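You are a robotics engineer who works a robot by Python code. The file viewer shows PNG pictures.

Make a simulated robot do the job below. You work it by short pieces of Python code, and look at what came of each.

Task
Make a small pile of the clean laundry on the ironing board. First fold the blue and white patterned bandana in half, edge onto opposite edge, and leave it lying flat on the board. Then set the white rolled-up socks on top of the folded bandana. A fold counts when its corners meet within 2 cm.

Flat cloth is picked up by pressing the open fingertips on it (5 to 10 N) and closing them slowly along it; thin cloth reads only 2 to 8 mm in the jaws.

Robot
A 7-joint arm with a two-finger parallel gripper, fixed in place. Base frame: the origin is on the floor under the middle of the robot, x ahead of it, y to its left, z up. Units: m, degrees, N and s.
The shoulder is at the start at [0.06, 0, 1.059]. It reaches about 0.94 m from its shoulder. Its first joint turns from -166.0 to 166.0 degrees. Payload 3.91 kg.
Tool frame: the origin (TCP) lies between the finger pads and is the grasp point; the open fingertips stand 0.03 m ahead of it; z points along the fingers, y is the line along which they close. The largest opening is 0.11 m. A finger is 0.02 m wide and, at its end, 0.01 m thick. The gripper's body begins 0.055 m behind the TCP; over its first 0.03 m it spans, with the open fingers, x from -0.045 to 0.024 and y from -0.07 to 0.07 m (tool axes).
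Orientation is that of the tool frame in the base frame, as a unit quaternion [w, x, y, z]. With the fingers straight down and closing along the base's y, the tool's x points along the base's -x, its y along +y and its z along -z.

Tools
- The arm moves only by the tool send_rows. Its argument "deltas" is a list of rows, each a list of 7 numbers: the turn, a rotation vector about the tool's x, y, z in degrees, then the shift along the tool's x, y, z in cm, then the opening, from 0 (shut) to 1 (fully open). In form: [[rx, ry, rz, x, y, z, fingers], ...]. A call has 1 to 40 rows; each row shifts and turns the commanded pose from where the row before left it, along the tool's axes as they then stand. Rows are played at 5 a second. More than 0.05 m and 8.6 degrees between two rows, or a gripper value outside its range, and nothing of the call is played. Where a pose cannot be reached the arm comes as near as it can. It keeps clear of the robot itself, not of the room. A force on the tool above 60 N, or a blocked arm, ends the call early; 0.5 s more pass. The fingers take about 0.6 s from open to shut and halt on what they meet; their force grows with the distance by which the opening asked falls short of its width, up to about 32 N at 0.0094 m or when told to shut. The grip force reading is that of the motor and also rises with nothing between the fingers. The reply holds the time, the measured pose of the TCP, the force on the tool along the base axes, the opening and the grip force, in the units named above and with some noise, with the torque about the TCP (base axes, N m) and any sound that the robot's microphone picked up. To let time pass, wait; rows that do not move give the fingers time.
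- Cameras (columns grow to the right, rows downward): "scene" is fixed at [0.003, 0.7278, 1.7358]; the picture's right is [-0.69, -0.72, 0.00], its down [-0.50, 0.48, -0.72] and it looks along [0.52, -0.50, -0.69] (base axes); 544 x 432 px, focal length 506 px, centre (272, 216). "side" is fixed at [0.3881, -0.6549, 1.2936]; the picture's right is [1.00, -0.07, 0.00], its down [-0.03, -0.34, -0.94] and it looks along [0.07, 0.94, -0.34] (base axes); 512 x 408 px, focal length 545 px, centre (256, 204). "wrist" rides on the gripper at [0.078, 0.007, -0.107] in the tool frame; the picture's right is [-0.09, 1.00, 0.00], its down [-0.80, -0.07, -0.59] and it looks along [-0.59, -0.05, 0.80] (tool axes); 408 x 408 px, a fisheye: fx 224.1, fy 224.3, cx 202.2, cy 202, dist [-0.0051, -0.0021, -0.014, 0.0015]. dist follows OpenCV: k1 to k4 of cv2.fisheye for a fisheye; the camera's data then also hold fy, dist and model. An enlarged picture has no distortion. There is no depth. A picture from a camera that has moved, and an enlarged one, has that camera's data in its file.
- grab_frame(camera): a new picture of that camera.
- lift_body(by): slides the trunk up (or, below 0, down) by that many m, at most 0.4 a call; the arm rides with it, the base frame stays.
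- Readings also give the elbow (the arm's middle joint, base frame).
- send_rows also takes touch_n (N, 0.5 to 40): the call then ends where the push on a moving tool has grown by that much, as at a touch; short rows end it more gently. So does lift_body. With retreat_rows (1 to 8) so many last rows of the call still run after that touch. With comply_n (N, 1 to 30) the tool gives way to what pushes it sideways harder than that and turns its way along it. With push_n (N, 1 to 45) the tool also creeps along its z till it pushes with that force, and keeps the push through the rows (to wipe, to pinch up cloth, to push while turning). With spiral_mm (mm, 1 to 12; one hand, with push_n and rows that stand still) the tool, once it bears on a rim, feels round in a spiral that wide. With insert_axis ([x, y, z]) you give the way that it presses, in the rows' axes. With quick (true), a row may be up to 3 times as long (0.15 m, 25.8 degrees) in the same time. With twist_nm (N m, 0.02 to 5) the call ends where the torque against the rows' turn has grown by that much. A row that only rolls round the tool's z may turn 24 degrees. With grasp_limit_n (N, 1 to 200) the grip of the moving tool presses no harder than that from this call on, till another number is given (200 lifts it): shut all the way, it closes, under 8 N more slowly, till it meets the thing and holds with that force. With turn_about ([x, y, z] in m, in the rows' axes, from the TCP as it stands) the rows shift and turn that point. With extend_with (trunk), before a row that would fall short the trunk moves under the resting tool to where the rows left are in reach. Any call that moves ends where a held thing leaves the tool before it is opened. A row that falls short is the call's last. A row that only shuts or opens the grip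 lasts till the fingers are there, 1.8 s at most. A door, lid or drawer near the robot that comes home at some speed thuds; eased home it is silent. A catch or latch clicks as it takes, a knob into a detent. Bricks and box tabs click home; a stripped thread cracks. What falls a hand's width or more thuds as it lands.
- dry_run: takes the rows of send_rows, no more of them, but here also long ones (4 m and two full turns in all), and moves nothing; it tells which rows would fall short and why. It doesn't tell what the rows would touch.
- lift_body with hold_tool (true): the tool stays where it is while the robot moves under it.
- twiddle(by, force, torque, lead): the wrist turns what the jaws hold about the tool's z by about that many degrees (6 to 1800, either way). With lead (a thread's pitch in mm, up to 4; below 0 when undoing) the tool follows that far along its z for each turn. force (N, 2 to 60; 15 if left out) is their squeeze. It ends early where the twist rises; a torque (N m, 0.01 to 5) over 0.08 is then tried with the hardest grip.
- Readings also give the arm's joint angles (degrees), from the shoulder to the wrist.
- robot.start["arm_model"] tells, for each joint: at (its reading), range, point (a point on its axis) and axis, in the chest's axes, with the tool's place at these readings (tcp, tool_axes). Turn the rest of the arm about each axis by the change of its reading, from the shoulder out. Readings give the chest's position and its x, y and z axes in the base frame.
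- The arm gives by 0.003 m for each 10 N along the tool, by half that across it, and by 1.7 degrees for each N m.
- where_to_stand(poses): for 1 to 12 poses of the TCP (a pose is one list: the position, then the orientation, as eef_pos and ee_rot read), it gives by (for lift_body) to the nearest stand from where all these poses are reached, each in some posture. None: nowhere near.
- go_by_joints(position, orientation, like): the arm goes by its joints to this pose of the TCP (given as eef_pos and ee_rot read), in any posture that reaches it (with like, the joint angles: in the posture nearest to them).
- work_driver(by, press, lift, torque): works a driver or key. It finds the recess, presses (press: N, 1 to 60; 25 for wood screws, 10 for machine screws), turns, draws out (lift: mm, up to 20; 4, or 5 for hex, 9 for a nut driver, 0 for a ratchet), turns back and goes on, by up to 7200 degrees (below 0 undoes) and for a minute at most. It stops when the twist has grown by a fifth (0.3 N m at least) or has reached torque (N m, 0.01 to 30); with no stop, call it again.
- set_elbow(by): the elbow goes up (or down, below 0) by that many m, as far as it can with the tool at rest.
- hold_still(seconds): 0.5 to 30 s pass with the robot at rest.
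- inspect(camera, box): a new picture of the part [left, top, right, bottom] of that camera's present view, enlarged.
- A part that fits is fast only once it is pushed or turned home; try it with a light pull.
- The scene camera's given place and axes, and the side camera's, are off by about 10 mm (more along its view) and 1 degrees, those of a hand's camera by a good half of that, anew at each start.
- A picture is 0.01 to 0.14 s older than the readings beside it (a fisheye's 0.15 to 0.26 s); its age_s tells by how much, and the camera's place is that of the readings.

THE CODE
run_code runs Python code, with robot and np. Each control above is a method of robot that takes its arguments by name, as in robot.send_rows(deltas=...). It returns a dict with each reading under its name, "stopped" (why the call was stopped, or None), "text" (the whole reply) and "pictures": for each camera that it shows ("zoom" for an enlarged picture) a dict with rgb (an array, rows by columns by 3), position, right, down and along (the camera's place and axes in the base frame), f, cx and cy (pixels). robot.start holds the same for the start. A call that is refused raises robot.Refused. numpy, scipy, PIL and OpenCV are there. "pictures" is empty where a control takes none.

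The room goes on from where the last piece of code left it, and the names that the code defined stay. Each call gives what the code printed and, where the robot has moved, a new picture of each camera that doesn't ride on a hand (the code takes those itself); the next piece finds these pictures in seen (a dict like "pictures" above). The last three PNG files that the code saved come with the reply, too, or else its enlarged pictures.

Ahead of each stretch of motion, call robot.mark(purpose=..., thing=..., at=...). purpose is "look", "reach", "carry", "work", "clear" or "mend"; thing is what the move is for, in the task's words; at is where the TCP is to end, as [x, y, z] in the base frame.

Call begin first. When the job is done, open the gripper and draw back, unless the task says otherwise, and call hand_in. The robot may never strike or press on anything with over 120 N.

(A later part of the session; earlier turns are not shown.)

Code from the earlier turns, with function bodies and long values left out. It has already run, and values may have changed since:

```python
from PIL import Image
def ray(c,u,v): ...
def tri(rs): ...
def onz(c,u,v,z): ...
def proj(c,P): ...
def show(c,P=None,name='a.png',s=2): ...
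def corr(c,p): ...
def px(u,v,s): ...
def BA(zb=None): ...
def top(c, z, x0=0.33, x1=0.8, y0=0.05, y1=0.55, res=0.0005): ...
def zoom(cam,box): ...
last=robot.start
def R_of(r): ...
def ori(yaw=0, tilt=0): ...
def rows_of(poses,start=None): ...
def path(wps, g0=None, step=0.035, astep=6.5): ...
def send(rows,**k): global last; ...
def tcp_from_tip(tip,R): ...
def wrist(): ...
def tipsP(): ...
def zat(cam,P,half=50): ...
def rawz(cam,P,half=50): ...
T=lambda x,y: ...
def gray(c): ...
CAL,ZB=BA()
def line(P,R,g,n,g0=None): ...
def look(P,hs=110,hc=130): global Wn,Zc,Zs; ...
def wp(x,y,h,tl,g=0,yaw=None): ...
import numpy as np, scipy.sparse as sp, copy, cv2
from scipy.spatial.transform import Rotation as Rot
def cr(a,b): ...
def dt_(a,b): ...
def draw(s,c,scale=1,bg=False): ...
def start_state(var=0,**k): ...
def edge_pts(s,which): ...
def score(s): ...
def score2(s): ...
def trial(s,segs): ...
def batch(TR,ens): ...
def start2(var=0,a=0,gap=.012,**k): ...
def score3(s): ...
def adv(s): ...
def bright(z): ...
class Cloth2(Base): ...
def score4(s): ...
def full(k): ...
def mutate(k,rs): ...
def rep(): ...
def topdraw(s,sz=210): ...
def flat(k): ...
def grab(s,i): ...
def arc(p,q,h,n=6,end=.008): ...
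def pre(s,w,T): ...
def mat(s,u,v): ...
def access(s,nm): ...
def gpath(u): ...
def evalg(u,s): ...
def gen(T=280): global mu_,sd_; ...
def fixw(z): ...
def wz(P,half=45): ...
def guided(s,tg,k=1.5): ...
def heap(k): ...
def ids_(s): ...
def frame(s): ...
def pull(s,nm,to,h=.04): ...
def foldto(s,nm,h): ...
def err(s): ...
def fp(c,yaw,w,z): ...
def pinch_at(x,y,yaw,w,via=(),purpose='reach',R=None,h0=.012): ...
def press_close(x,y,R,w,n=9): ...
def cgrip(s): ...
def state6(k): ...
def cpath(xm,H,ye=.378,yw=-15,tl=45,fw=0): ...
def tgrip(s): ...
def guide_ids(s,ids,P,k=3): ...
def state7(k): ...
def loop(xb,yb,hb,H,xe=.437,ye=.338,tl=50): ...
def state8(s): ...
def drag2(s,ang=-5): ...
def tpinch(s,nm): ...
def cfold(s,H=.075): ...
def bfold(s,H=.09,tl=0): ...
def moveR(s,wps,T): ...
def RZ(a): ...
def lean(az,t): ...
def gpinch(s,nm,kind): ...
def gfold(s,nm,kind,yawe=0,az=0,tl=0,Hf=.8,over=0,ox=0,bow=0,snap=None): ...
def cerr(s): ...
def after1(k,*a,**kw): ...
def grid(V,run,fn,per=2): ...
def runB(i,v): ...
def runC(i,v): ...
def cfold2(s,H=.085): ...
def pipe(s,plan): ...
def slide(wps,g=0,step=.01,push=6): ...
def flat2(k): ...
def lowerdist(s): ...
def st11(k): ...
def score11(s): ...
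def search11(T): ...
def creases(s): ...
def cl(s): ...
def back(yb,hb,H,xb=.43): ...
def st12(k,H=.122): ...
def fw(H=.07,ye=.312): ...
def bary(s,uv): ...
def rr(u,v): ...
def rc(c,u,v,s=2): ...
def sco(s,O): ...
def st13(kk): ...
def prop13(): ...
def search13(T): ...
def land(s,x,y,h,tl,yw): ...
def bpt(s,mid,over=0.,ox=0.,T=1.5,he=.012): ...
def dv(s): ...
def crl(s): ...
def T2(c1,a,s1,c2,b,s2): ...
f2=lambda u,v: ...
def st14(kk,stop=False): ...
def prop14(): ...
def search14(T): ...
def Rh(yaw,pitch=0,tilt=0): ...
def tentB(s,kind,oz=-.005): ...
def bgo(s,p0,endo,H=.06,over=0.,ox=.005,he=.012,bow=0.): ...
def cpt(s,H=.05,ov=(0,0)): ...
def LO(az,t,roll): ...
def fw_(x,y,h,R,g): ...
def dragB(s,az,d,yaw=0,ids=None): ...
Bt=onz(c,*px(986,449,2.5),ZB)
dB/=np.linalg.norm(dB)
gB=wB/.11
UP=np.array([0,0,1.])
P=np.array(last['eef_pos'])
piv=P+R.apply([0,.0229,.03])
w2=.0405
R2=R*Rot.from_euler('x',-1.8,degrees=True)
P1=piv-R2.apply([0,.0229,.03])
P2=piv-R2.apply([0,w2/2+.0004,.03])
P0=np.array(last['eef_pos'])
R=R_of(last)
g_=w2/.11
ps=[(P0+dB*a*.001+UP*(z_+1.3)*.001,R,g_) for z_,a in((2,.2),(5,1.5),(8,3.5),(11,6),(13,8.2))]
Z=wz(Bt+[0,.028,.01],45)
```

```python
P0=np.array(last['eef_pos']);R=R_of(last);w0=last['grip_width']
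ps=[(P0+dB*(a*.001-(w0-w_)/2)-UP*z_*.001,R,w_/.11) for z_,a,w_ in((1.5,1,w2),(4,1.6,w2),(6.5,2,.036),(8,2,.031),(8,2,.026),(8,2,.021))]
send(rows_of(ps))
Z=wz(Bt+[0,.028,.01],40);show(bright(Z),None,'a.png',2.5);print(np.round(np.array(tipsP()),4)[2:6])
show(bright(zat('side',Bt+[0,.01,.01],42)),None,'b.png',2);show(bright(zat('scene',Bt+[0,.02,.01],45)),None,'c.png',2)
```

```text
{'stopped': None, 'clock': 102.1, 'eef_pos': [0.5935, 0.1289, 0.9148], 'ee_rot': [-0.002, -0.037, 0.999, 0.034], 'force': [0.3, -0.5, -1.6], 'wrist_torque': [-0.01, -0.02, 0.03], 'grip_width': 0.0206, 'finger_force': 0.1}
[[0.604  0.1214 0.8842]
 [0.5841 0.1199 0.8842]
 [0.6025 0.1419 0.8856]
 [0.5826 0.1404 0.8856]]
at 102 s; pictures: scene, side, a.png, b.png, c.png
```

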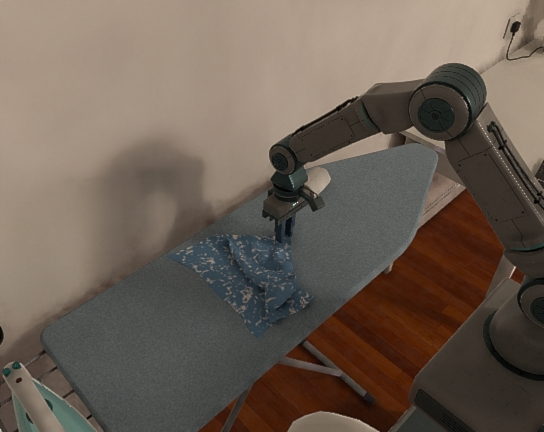

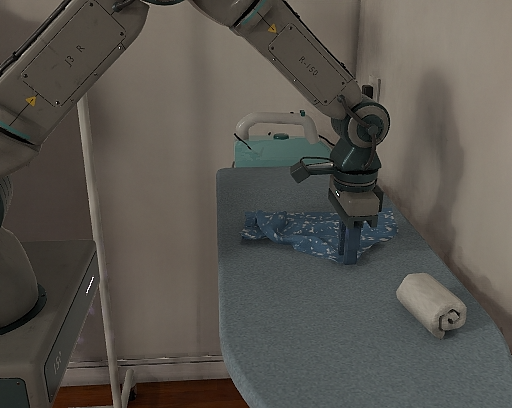

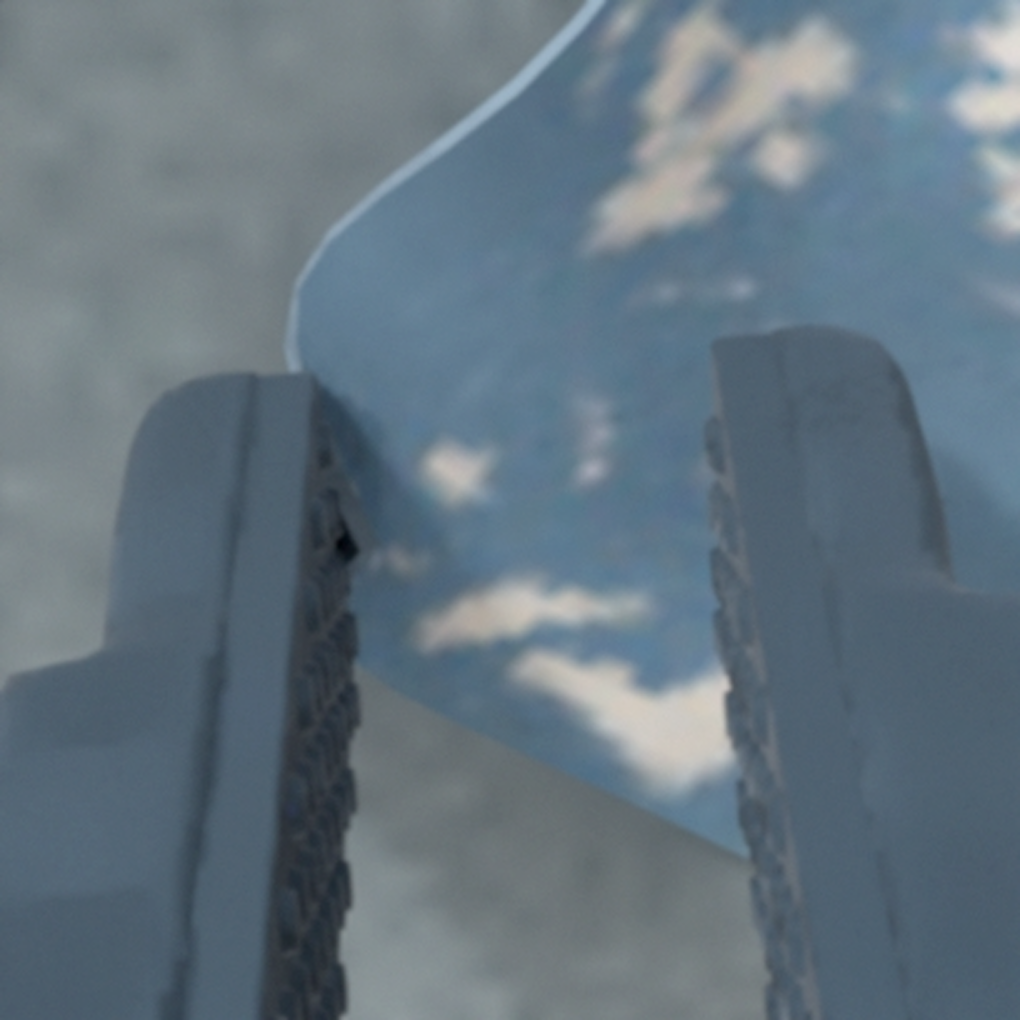

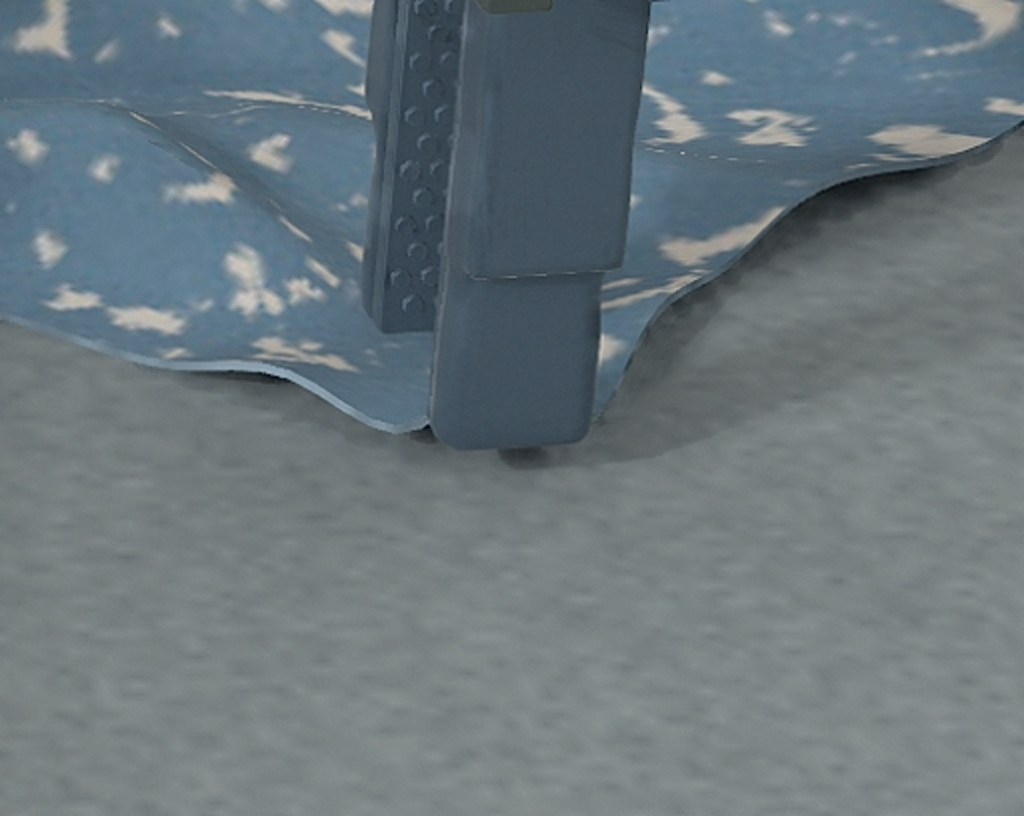

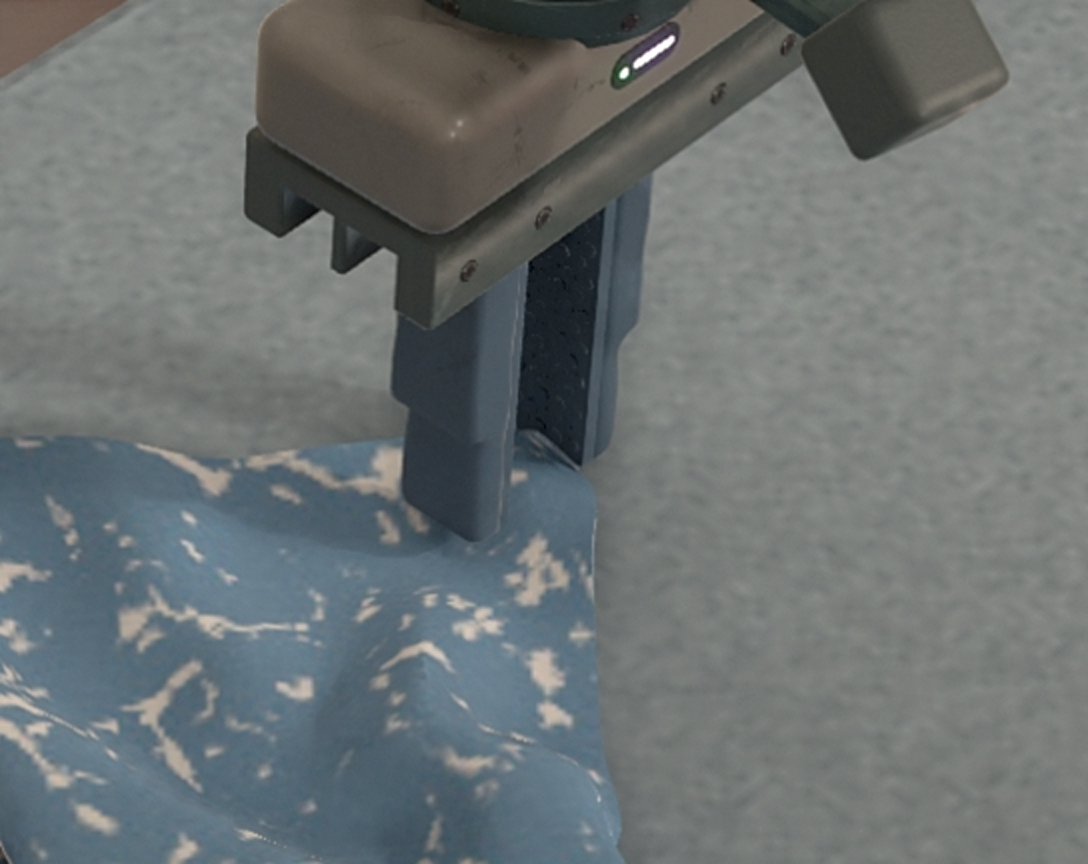

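```python
P0=np.array(last['eef_pos']);R=R_of(last)
ps=[(P0+dB*a*.001+UP*z_*.001,R,w_/.11) for z_,a,w_ in((2.5,1,.021),(5,2,.021),(5,3,.016),(5,3,.010))]
send(rows_of(ps))
Z=wz(Bt+[0,.028,.01],35);show(bright(Z),None,'a.png',2.5);print(np.round(np.array(tipsP()),4)[2:6])
show(bright(zat('side',Bt+[0,.01,.01],42)),None,'b.png',2);show(bright(zat('scene',Bt+[0,.02,.01],45)),None,'c.png',2)
```

```text
{'stopped': None, 'clock': 103.2, 'eef_pos': [0.5942, 0.1329, 0.92], 'ee_rot': [-0.003, -0.036, 0.999, 0.034], 'force': [-0.1, 0.0, 0.0], 'wrist_torque': [-0.02, 0.01, -0.03], 'grip_width': 0.0097, 'finger_force': 0.0}
[[0.6043 0.1308 0.8897]
 [0.5843 0.1294 0.8898]
 [0.6036 0.1405 0.8904]
 [0.5836 0.139  0.8904]]
at 103 s; pictures: scene, side, a.png, b.png, c.png
```

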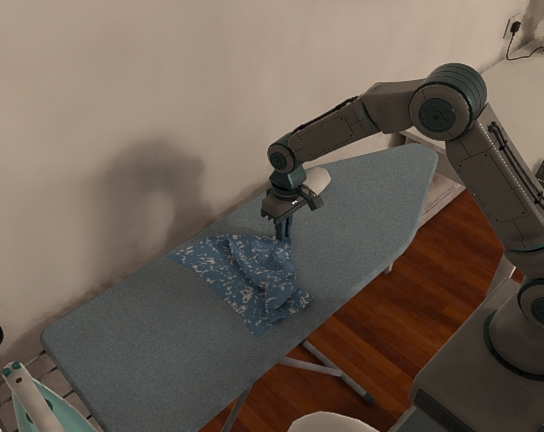

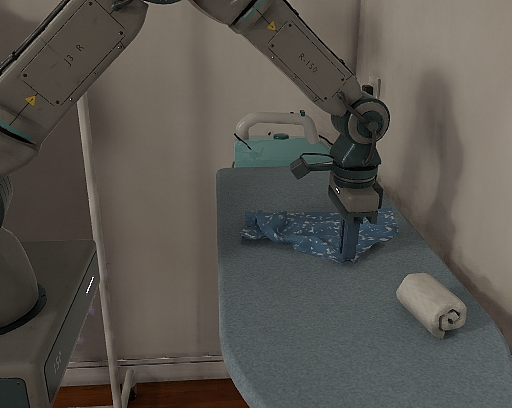

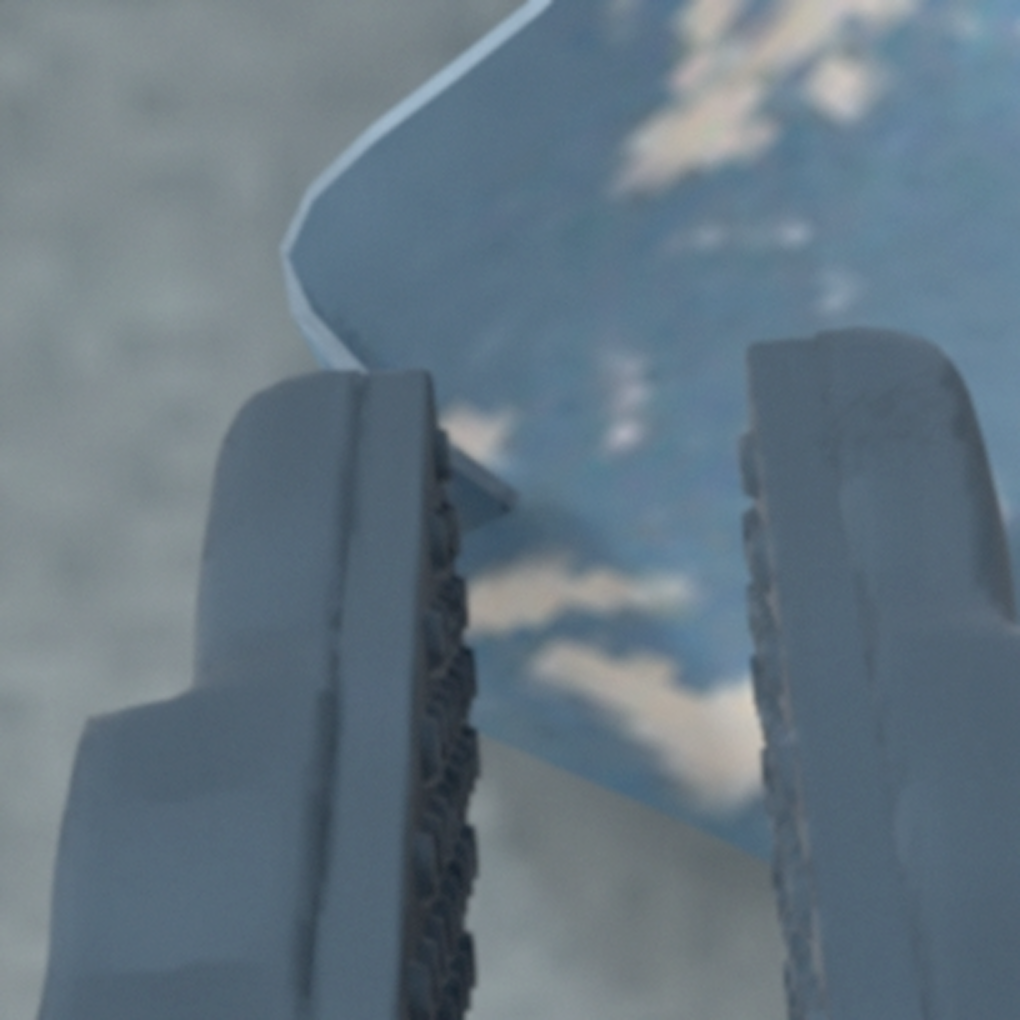

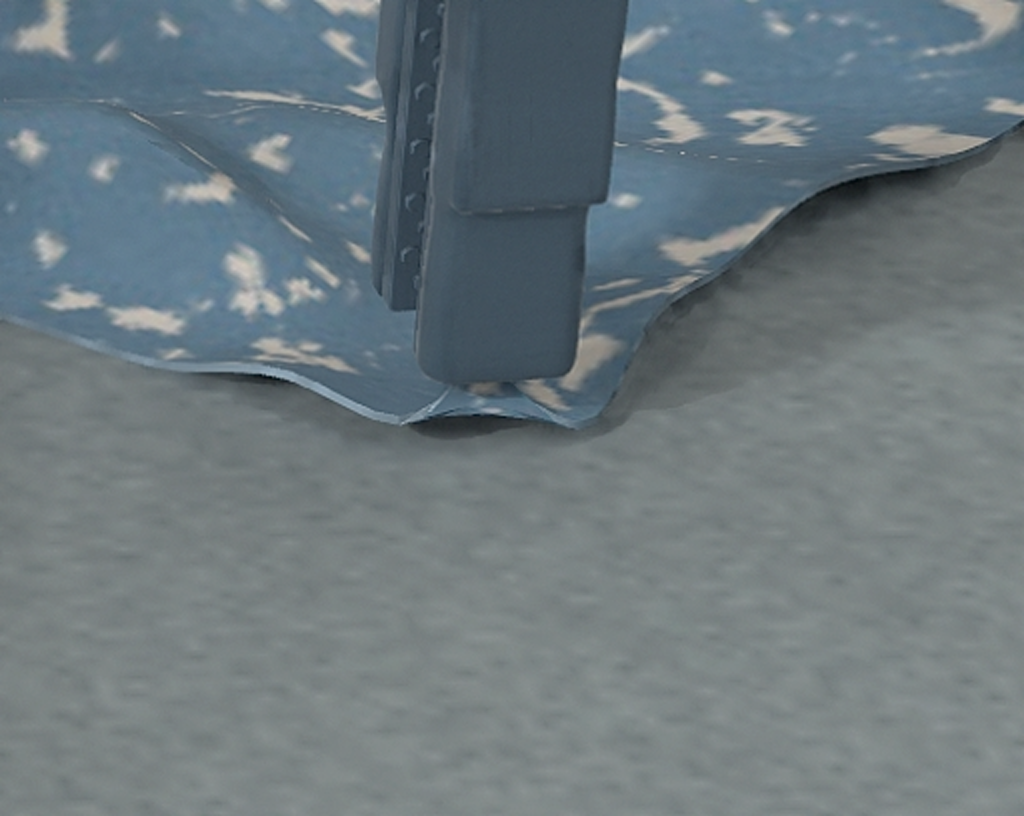

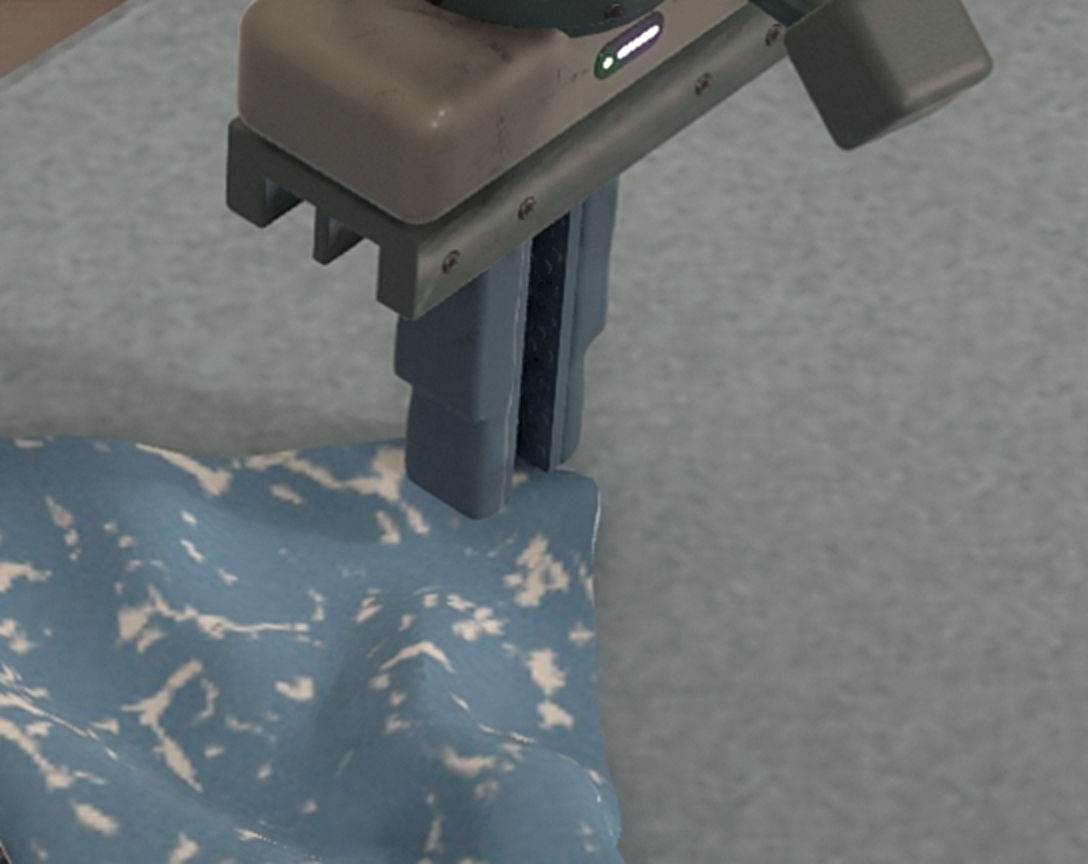

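```python
bs=zat('side',Bt+[0,.01,.01],42);cs=zat('scene',Bt+[0,.02,.01],45)
print('u1',T2(Z,(283,252),2.5,bs,(403,425),2),T2(cs,(598,482),2,bs,(403,425),2),'v1',onz(bs,*px(582,429,2),ZB+.001))
for h in (.003,.006,.009,.012): 
    p=onz(Z,*px(520,497,2.5),ZB+h);print(h,p,(proj(bs,p)[0]+.5)*2,(proj(cs,p)[0]+.5)*2)
print('pad corner',T2(Z,(428,371),2.5,cs,(549,470),2))
z_=wz(np.array(last['eef_pos'])+R_of(last).apply([.0,-.005,.033]),20);show(bright(z_),None,'a.png',2)
def crop(c,box,s,name):
    im=bright(c)['rgb'][box[1]//2:box[3]//2,box[0]//2:box[2]//2];Image.fromarray(cv2.resize(np.ascontiguousarray(im),None,fx=s,fy=s,interpolation=cv2.INTER_CUBIC)).save(name)
crop(bs,(360,320,640,460),7,'b.png');crop(cs,(460,400,620,540),10,'c.png')
```

```text
u1 (array([0.5813, 0.1186, 0.0043]), 0.0001) (array([0.5808, 0.1185, 0.0041]), 0.0006) v1 [0.6068 0.1221 0.8801]
0.003 [0.5964 0.1302 0.8821] [493.5634 391.5429] [498.6052 472.5079]
0.006 [0.5947 0.13   0.8851] [482.7873 372.878 ] [505.5447 465.9387]
0.009 [0.5929 0.1298 0.8881] [471.9782 354.1559] [512.5177 459.3378]
0.012 [0.5912 0.1297 0.8911] [461.1358 335.3763] [519.5245 452.7049]
pad corner (array([0.5867, 0.1255, 0.0073]), 0.0002)
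at 103 s; pictures: a.png, b.png, c.png
```

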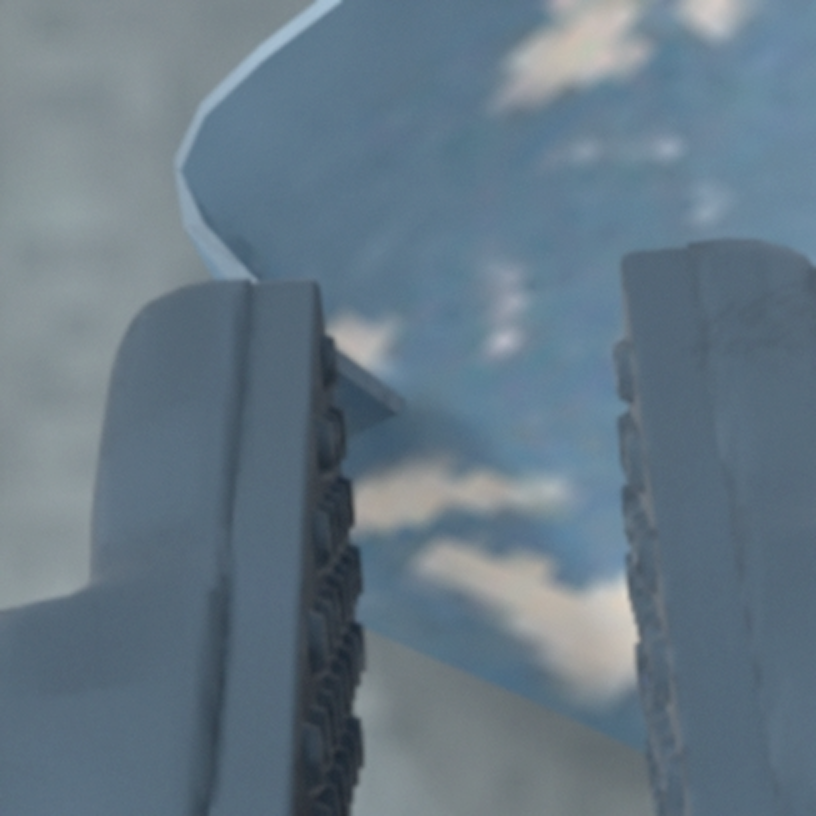

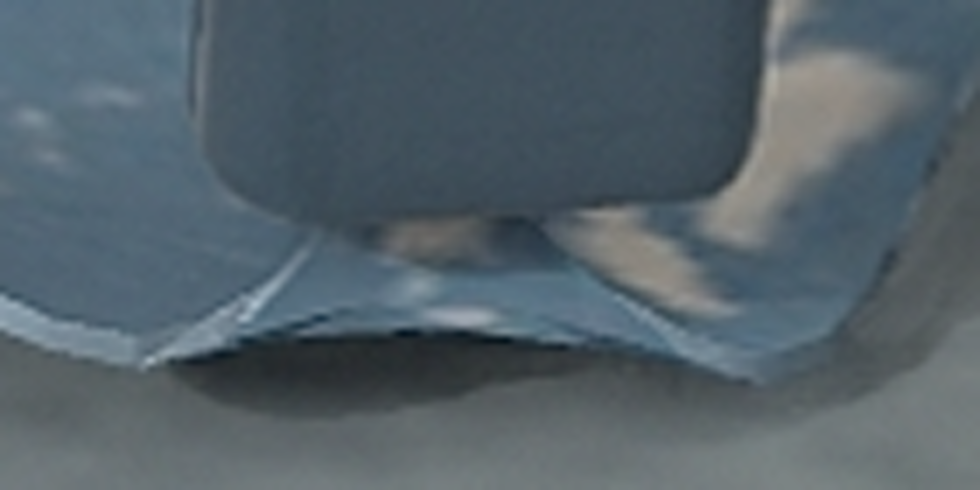

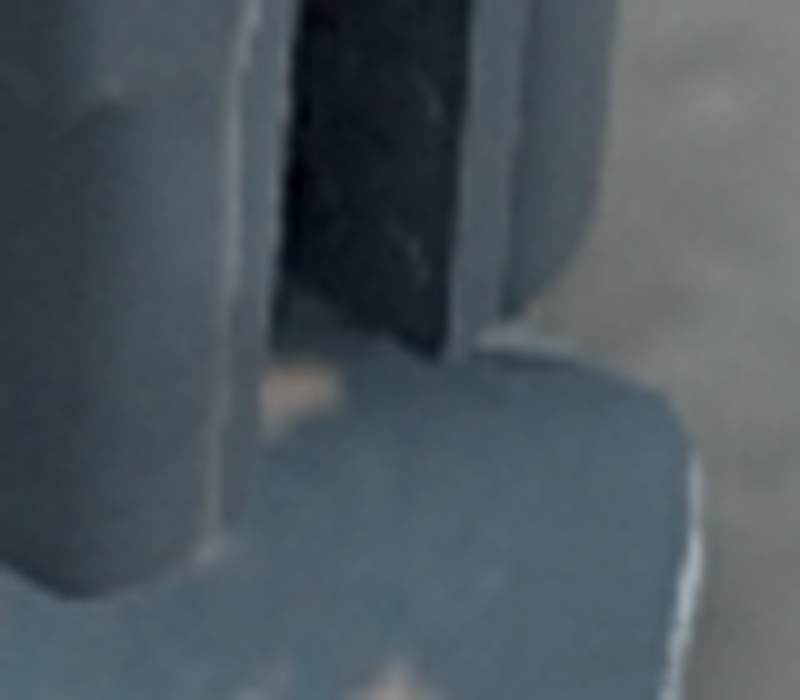

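```python
P0=np.array(last['eef_pos']);R=R_of(last)
ps=[(P0+dB*a*.001+UP*z_*.001,R,w_/.11) for z_,a,w_ in((0,-2,.0097),(0,-4,.014),(-1.5,-6,.018),(-3,-6.5,.018))]
send(rows_of(ps))
def lookB(dy=.025):
    global Z,bs,cs
    Z=wz(Bt+[0,dy,.01],35);show(bright(Z),None,'a.png',2.5);print(np.round(np.array(tipsP()),4)[2:6])
    bs=zat('side',Bt+[0,.01,.01],42);cs=zat('scene',Bt+[0,.02,.01],45);crop(bs,(300,240,720,500),5,'b.png');crop(cs,(380,340,700,600),6,'c.png')
lookB()
```

```text
{'stopped': None, 'clock': 104.3, 'eef_pos': [0.5935, 0.1254, 0.9173], 'ee_rot': [-0.003, -0.036, 0.999, 0.034], 'force': [2.0, -0.4, 0.3], 'wrist_torque': [-0.01, 0.01, 0.0], 'grip_width': 0.0183, 'finger_force': 0.0}
[[0.6039 0.119  0.8867]
 [0.5839 0.1176 0.8868]
 [0.6026 0.1373 0.888 ]
 [0.5826 0.1358 0.888 ]]
at 104 s; pictures: scene, side, a.png, b.png, c.png
```

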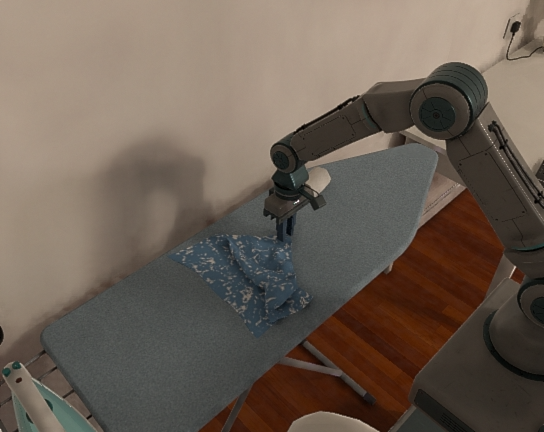

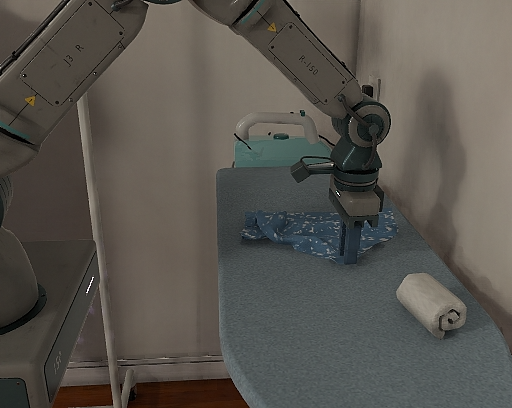

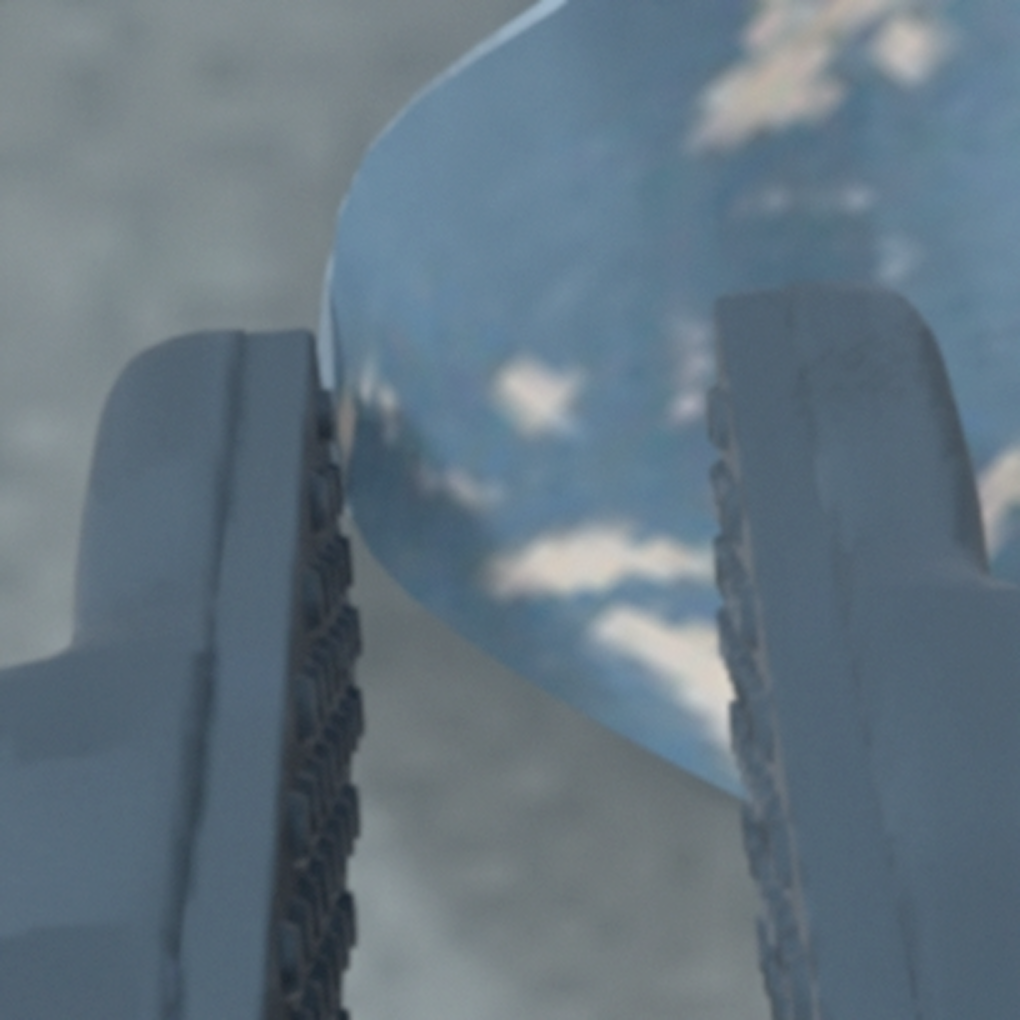

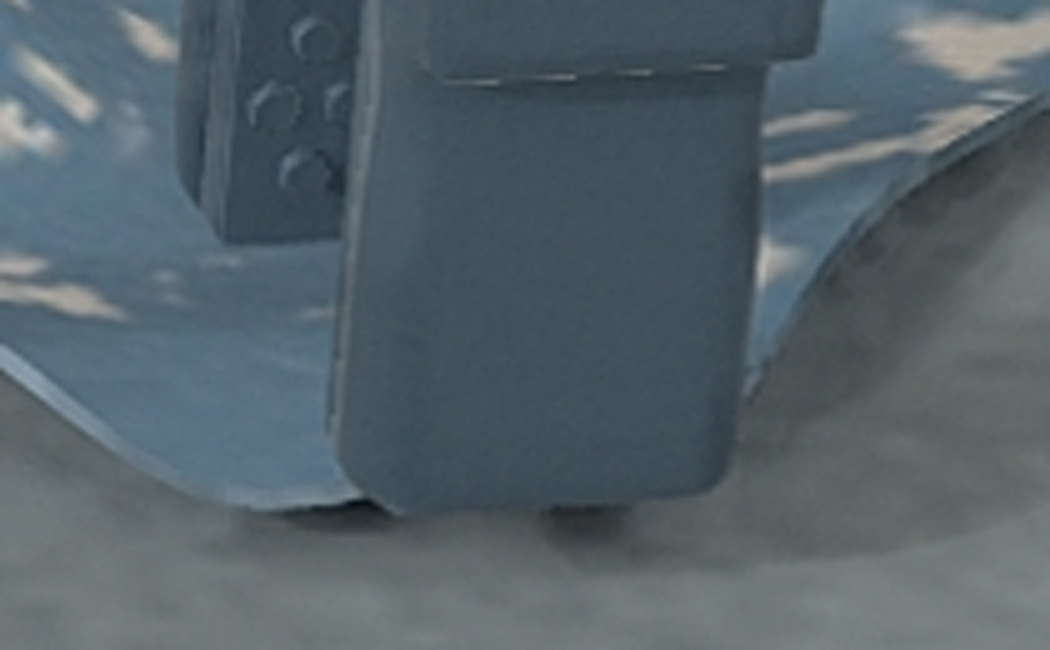

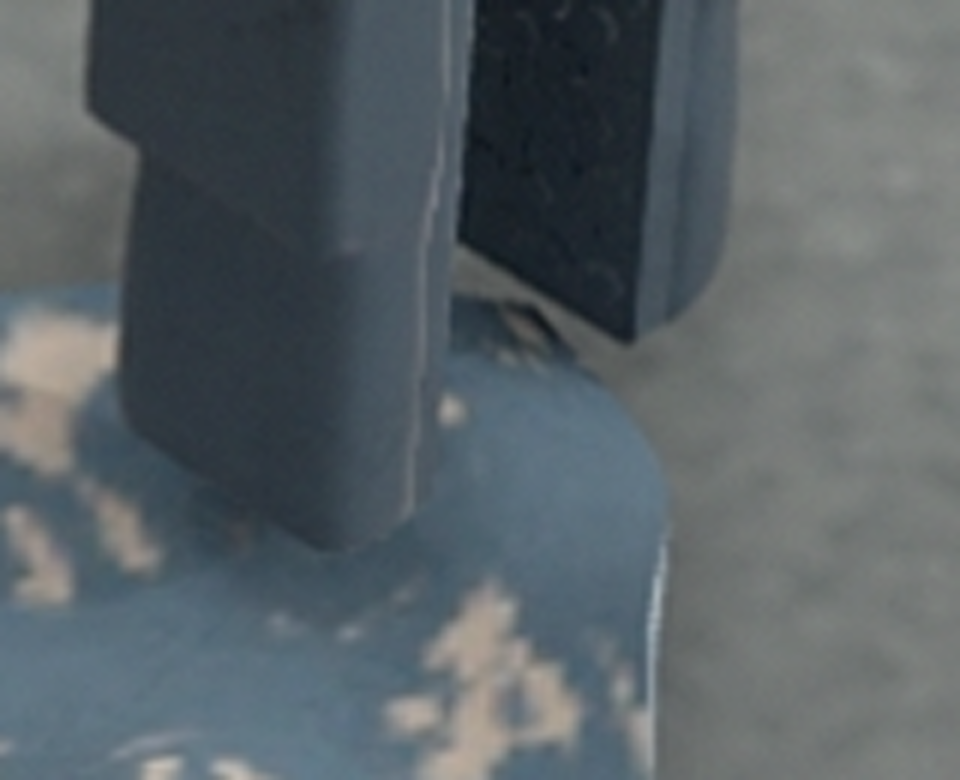

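```python
P0=np.array(last['eef_pos']);R=R_of(last);w0=last['grip_width']
robot.mark(purpose='mend',thing='blue and white patterned bandana',at=[float(v) for v in P0])
def of_(a,z_,w_): return (P0+dB*(a*.001+(w_-w0)/2)+UP*z_*.001,R,w_/.11)   # a: travel of the outer pad
send(rows_of([of_(-4,2,.024),of_(-10,2,.031),of_(-16,1,.038),of_(-17,-1,.0405)]))
lookB(.018)
```

```text
{'stopped': None, 'clock': 105.7, 'eef_pos': [0.5953, 0.119, 0.9167], 'ee_rot': [-0.003, -0.036, 0.999, 0.034], 'force': [-0.7, -0.6, -0.6], 'wrist_torque': [0.02, 0.02, 0.02], 'grip_width': 0.0411, 'finger_force': 0.0}
[[0.6065 0.1013 0.8853]
 [0.5865 0.0999 0.8854]
 [0.6035 0.1422 0.8881]
 [0.5836 0.1408 0.8882]]
at 106 s; pictures: scene, side, a.png, b.png, c.png
```

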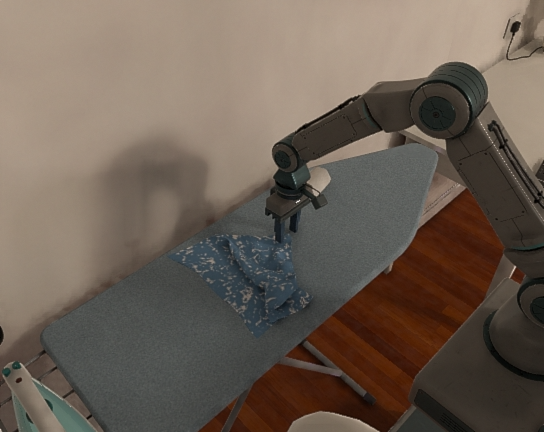

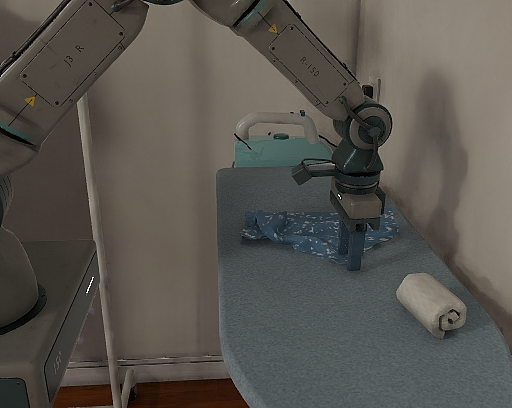

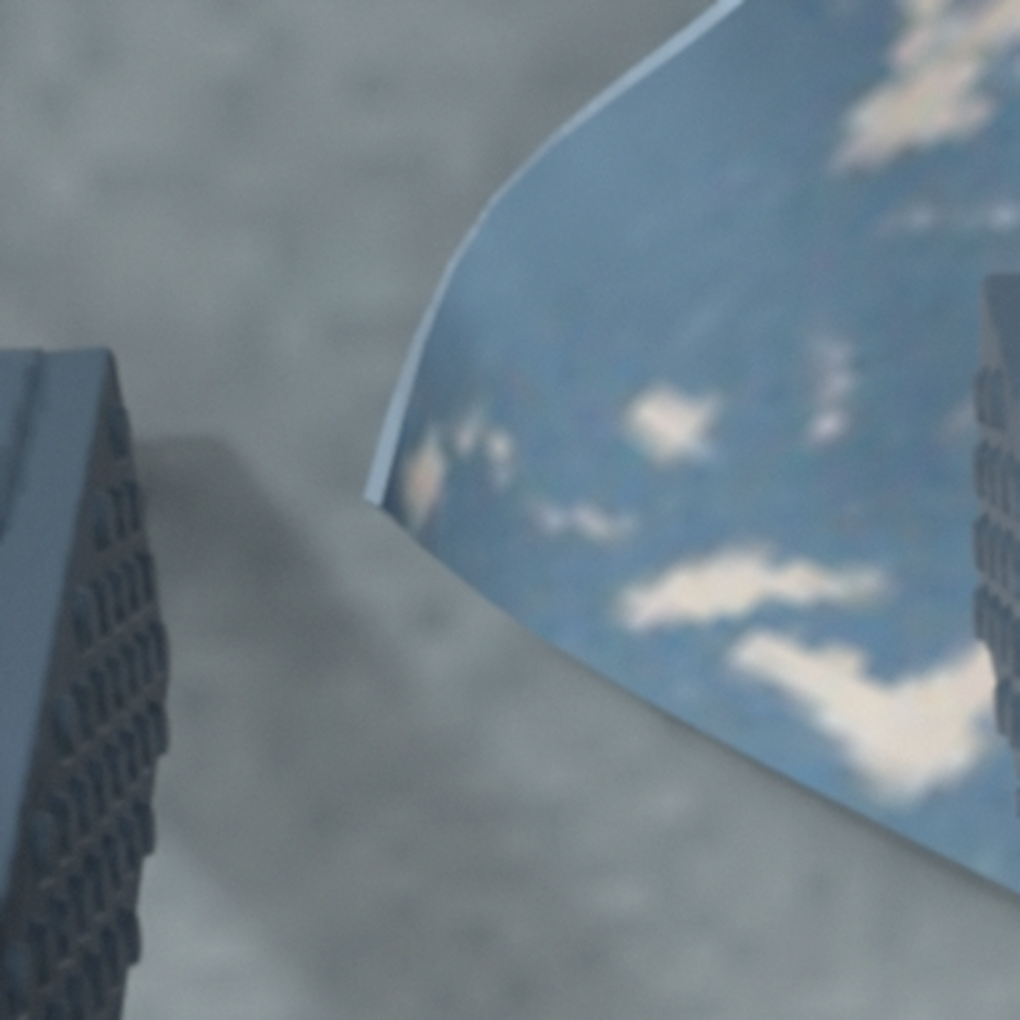

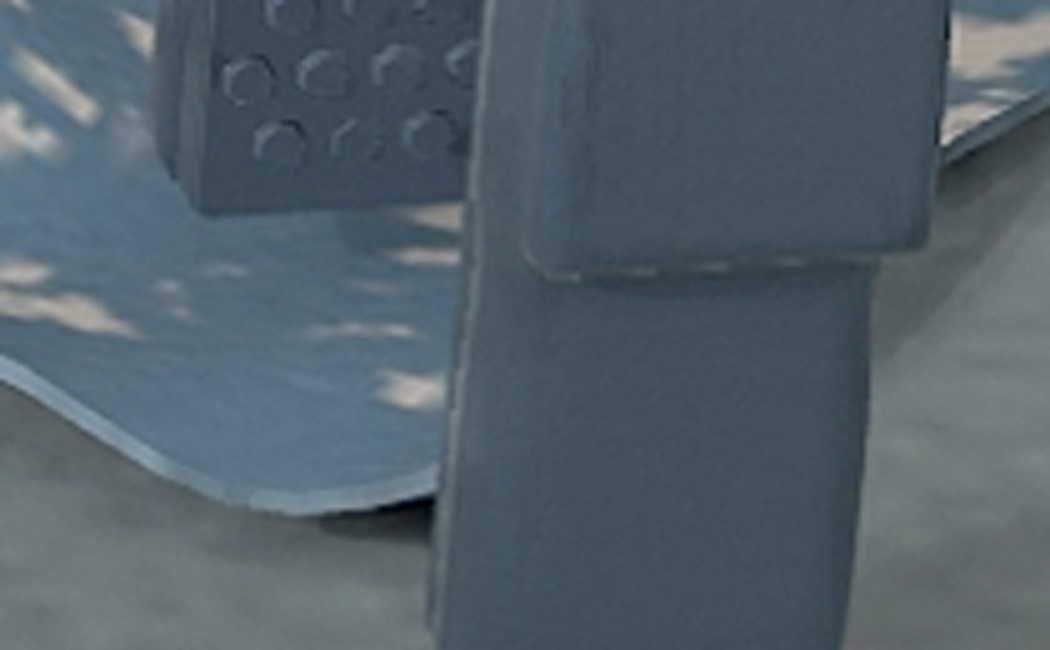

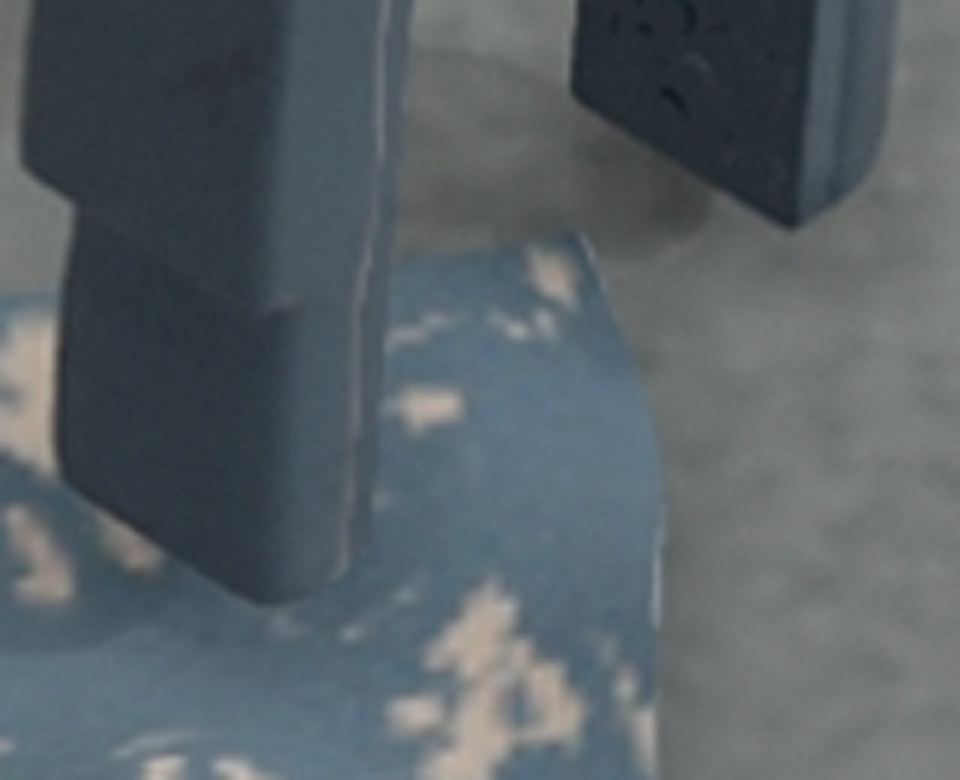

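```python
cp=lambda u,v,box=(380,340),s=6:(box[0]+u*2/s,box[1]+v*2/s)
print('tip',T2(Z,(372,502),2.5,cs,cp(580,232),2),'spot',T2(Z,(670,423),2.5,cs,cp(432,407),2),'padc',T2(Z,(108,349),2.5,cs,cp(797,230),2))
lookB(.018)
```

```text
tip (array([0.5937, 0.112 , 0.0076]), 0.0) spot (array([0.5922, 0.1273, 0.0034]), 0.0002) padc (array([0.5861, 0.0995, 0.0047]), 0.0001)
[[0.6065 0.1013 0.8853]
 [0.5865 0.0999 0.8854]
 [0.6035 0.1422 0.8881]
 [0.5836 0.1408 0.8882]]
at 106 s; pictures: a.png, b.png, c.png
```

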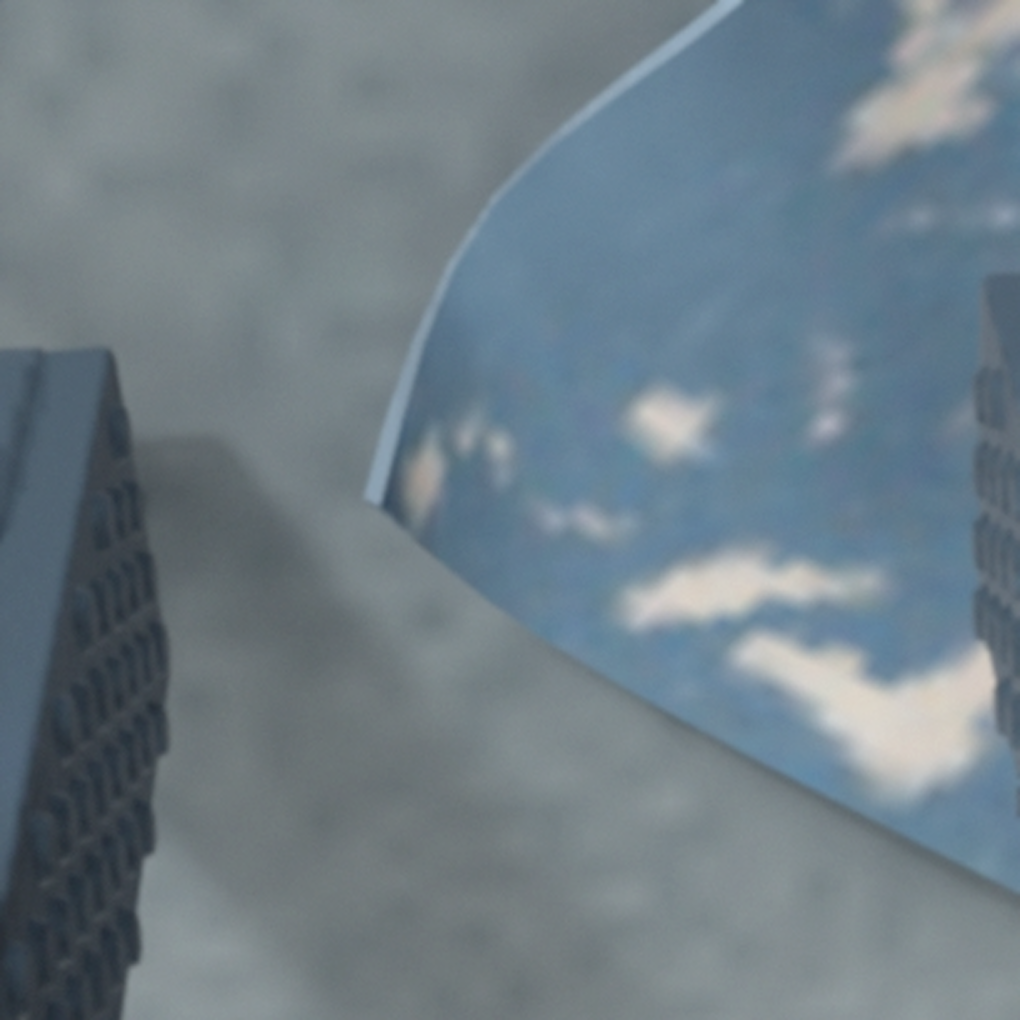

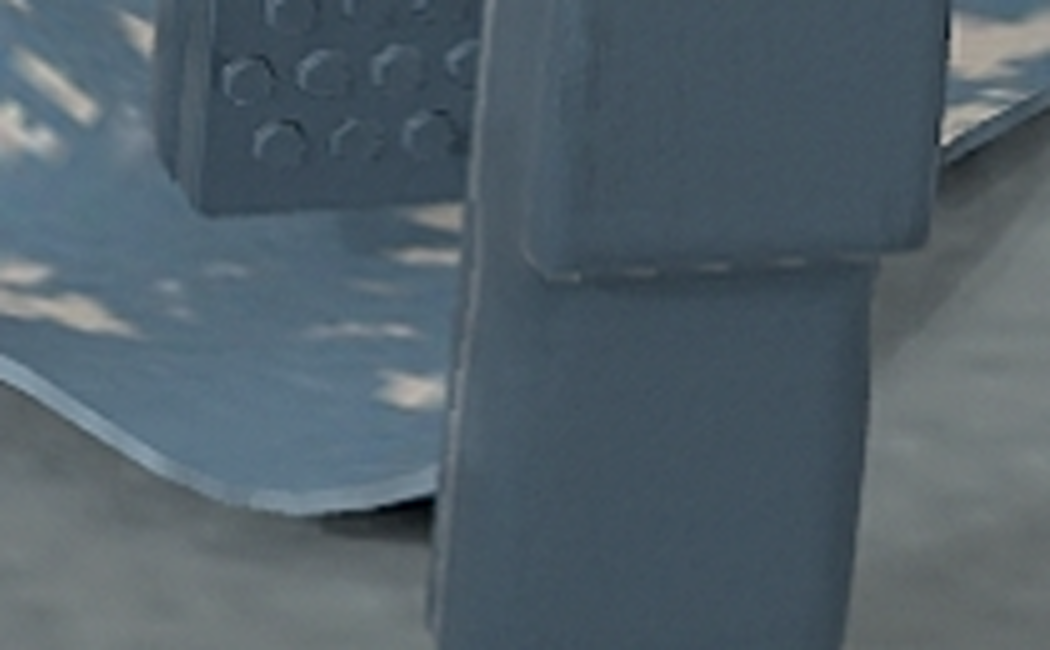

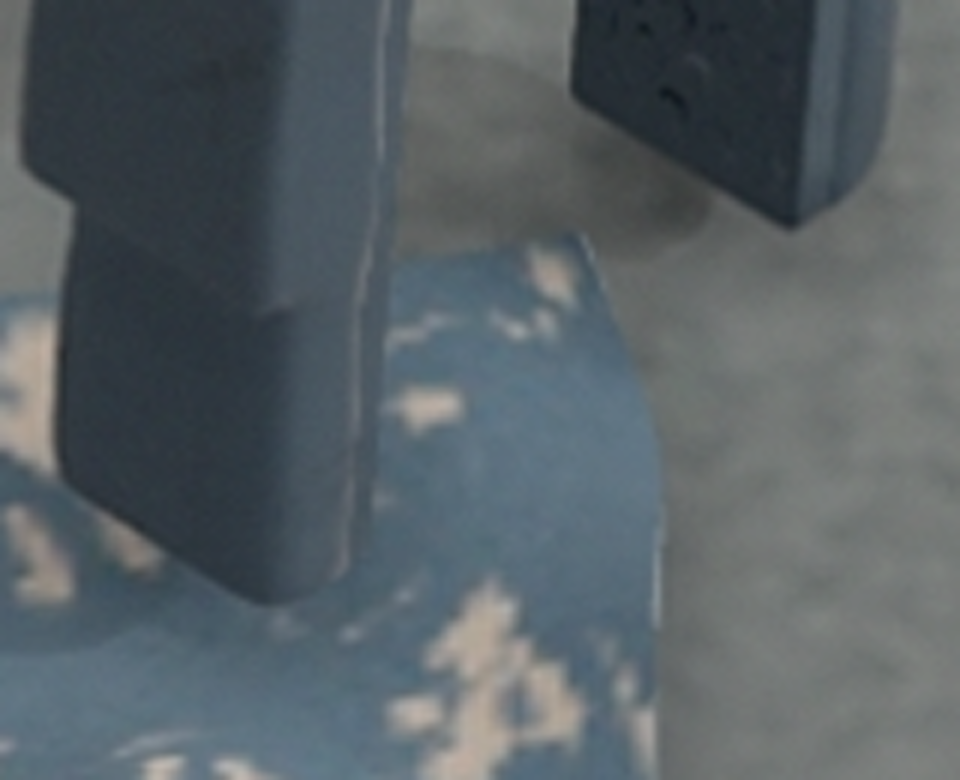

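```python
P0=np.array(last['eef_pos']);R=R_of(last);w0=last['grip_width']
robot.mark(purpose='reach',thing='blue and white patterned bandana',at=[float(v) for v in of_(19,0,0)[0]])
send(rows_of([of_(2,-3.5,.037),of_(7,-4,.032),of_(11,-4,.027),of_(15,-2,.022),of_(18,-.3,.017)]))
lookB(.018)
```

```text
{'stopped': None, 'clock': 107.0, 'eef_pos': [0.5933, 0.1253, 0.9163], 'ee_rot': [-0.003, -0.037, 0.999, 0.033], 'force': [-0.1, 0.2, 0.3], 'wrist_torque': [-0.02, -0.01, 0.0], 'grip_width': 0.0171, 'finger_force': 0.0}
[[0.6036 0.1195 0.8858]
 [0.5837 0.118  0.8858]
 [0.6024 0.1365 0.8869]
 [0.5824 0.135  0.887 ]]
at 107 s; pictures: scene, side, a.png, b.png, c.png
```

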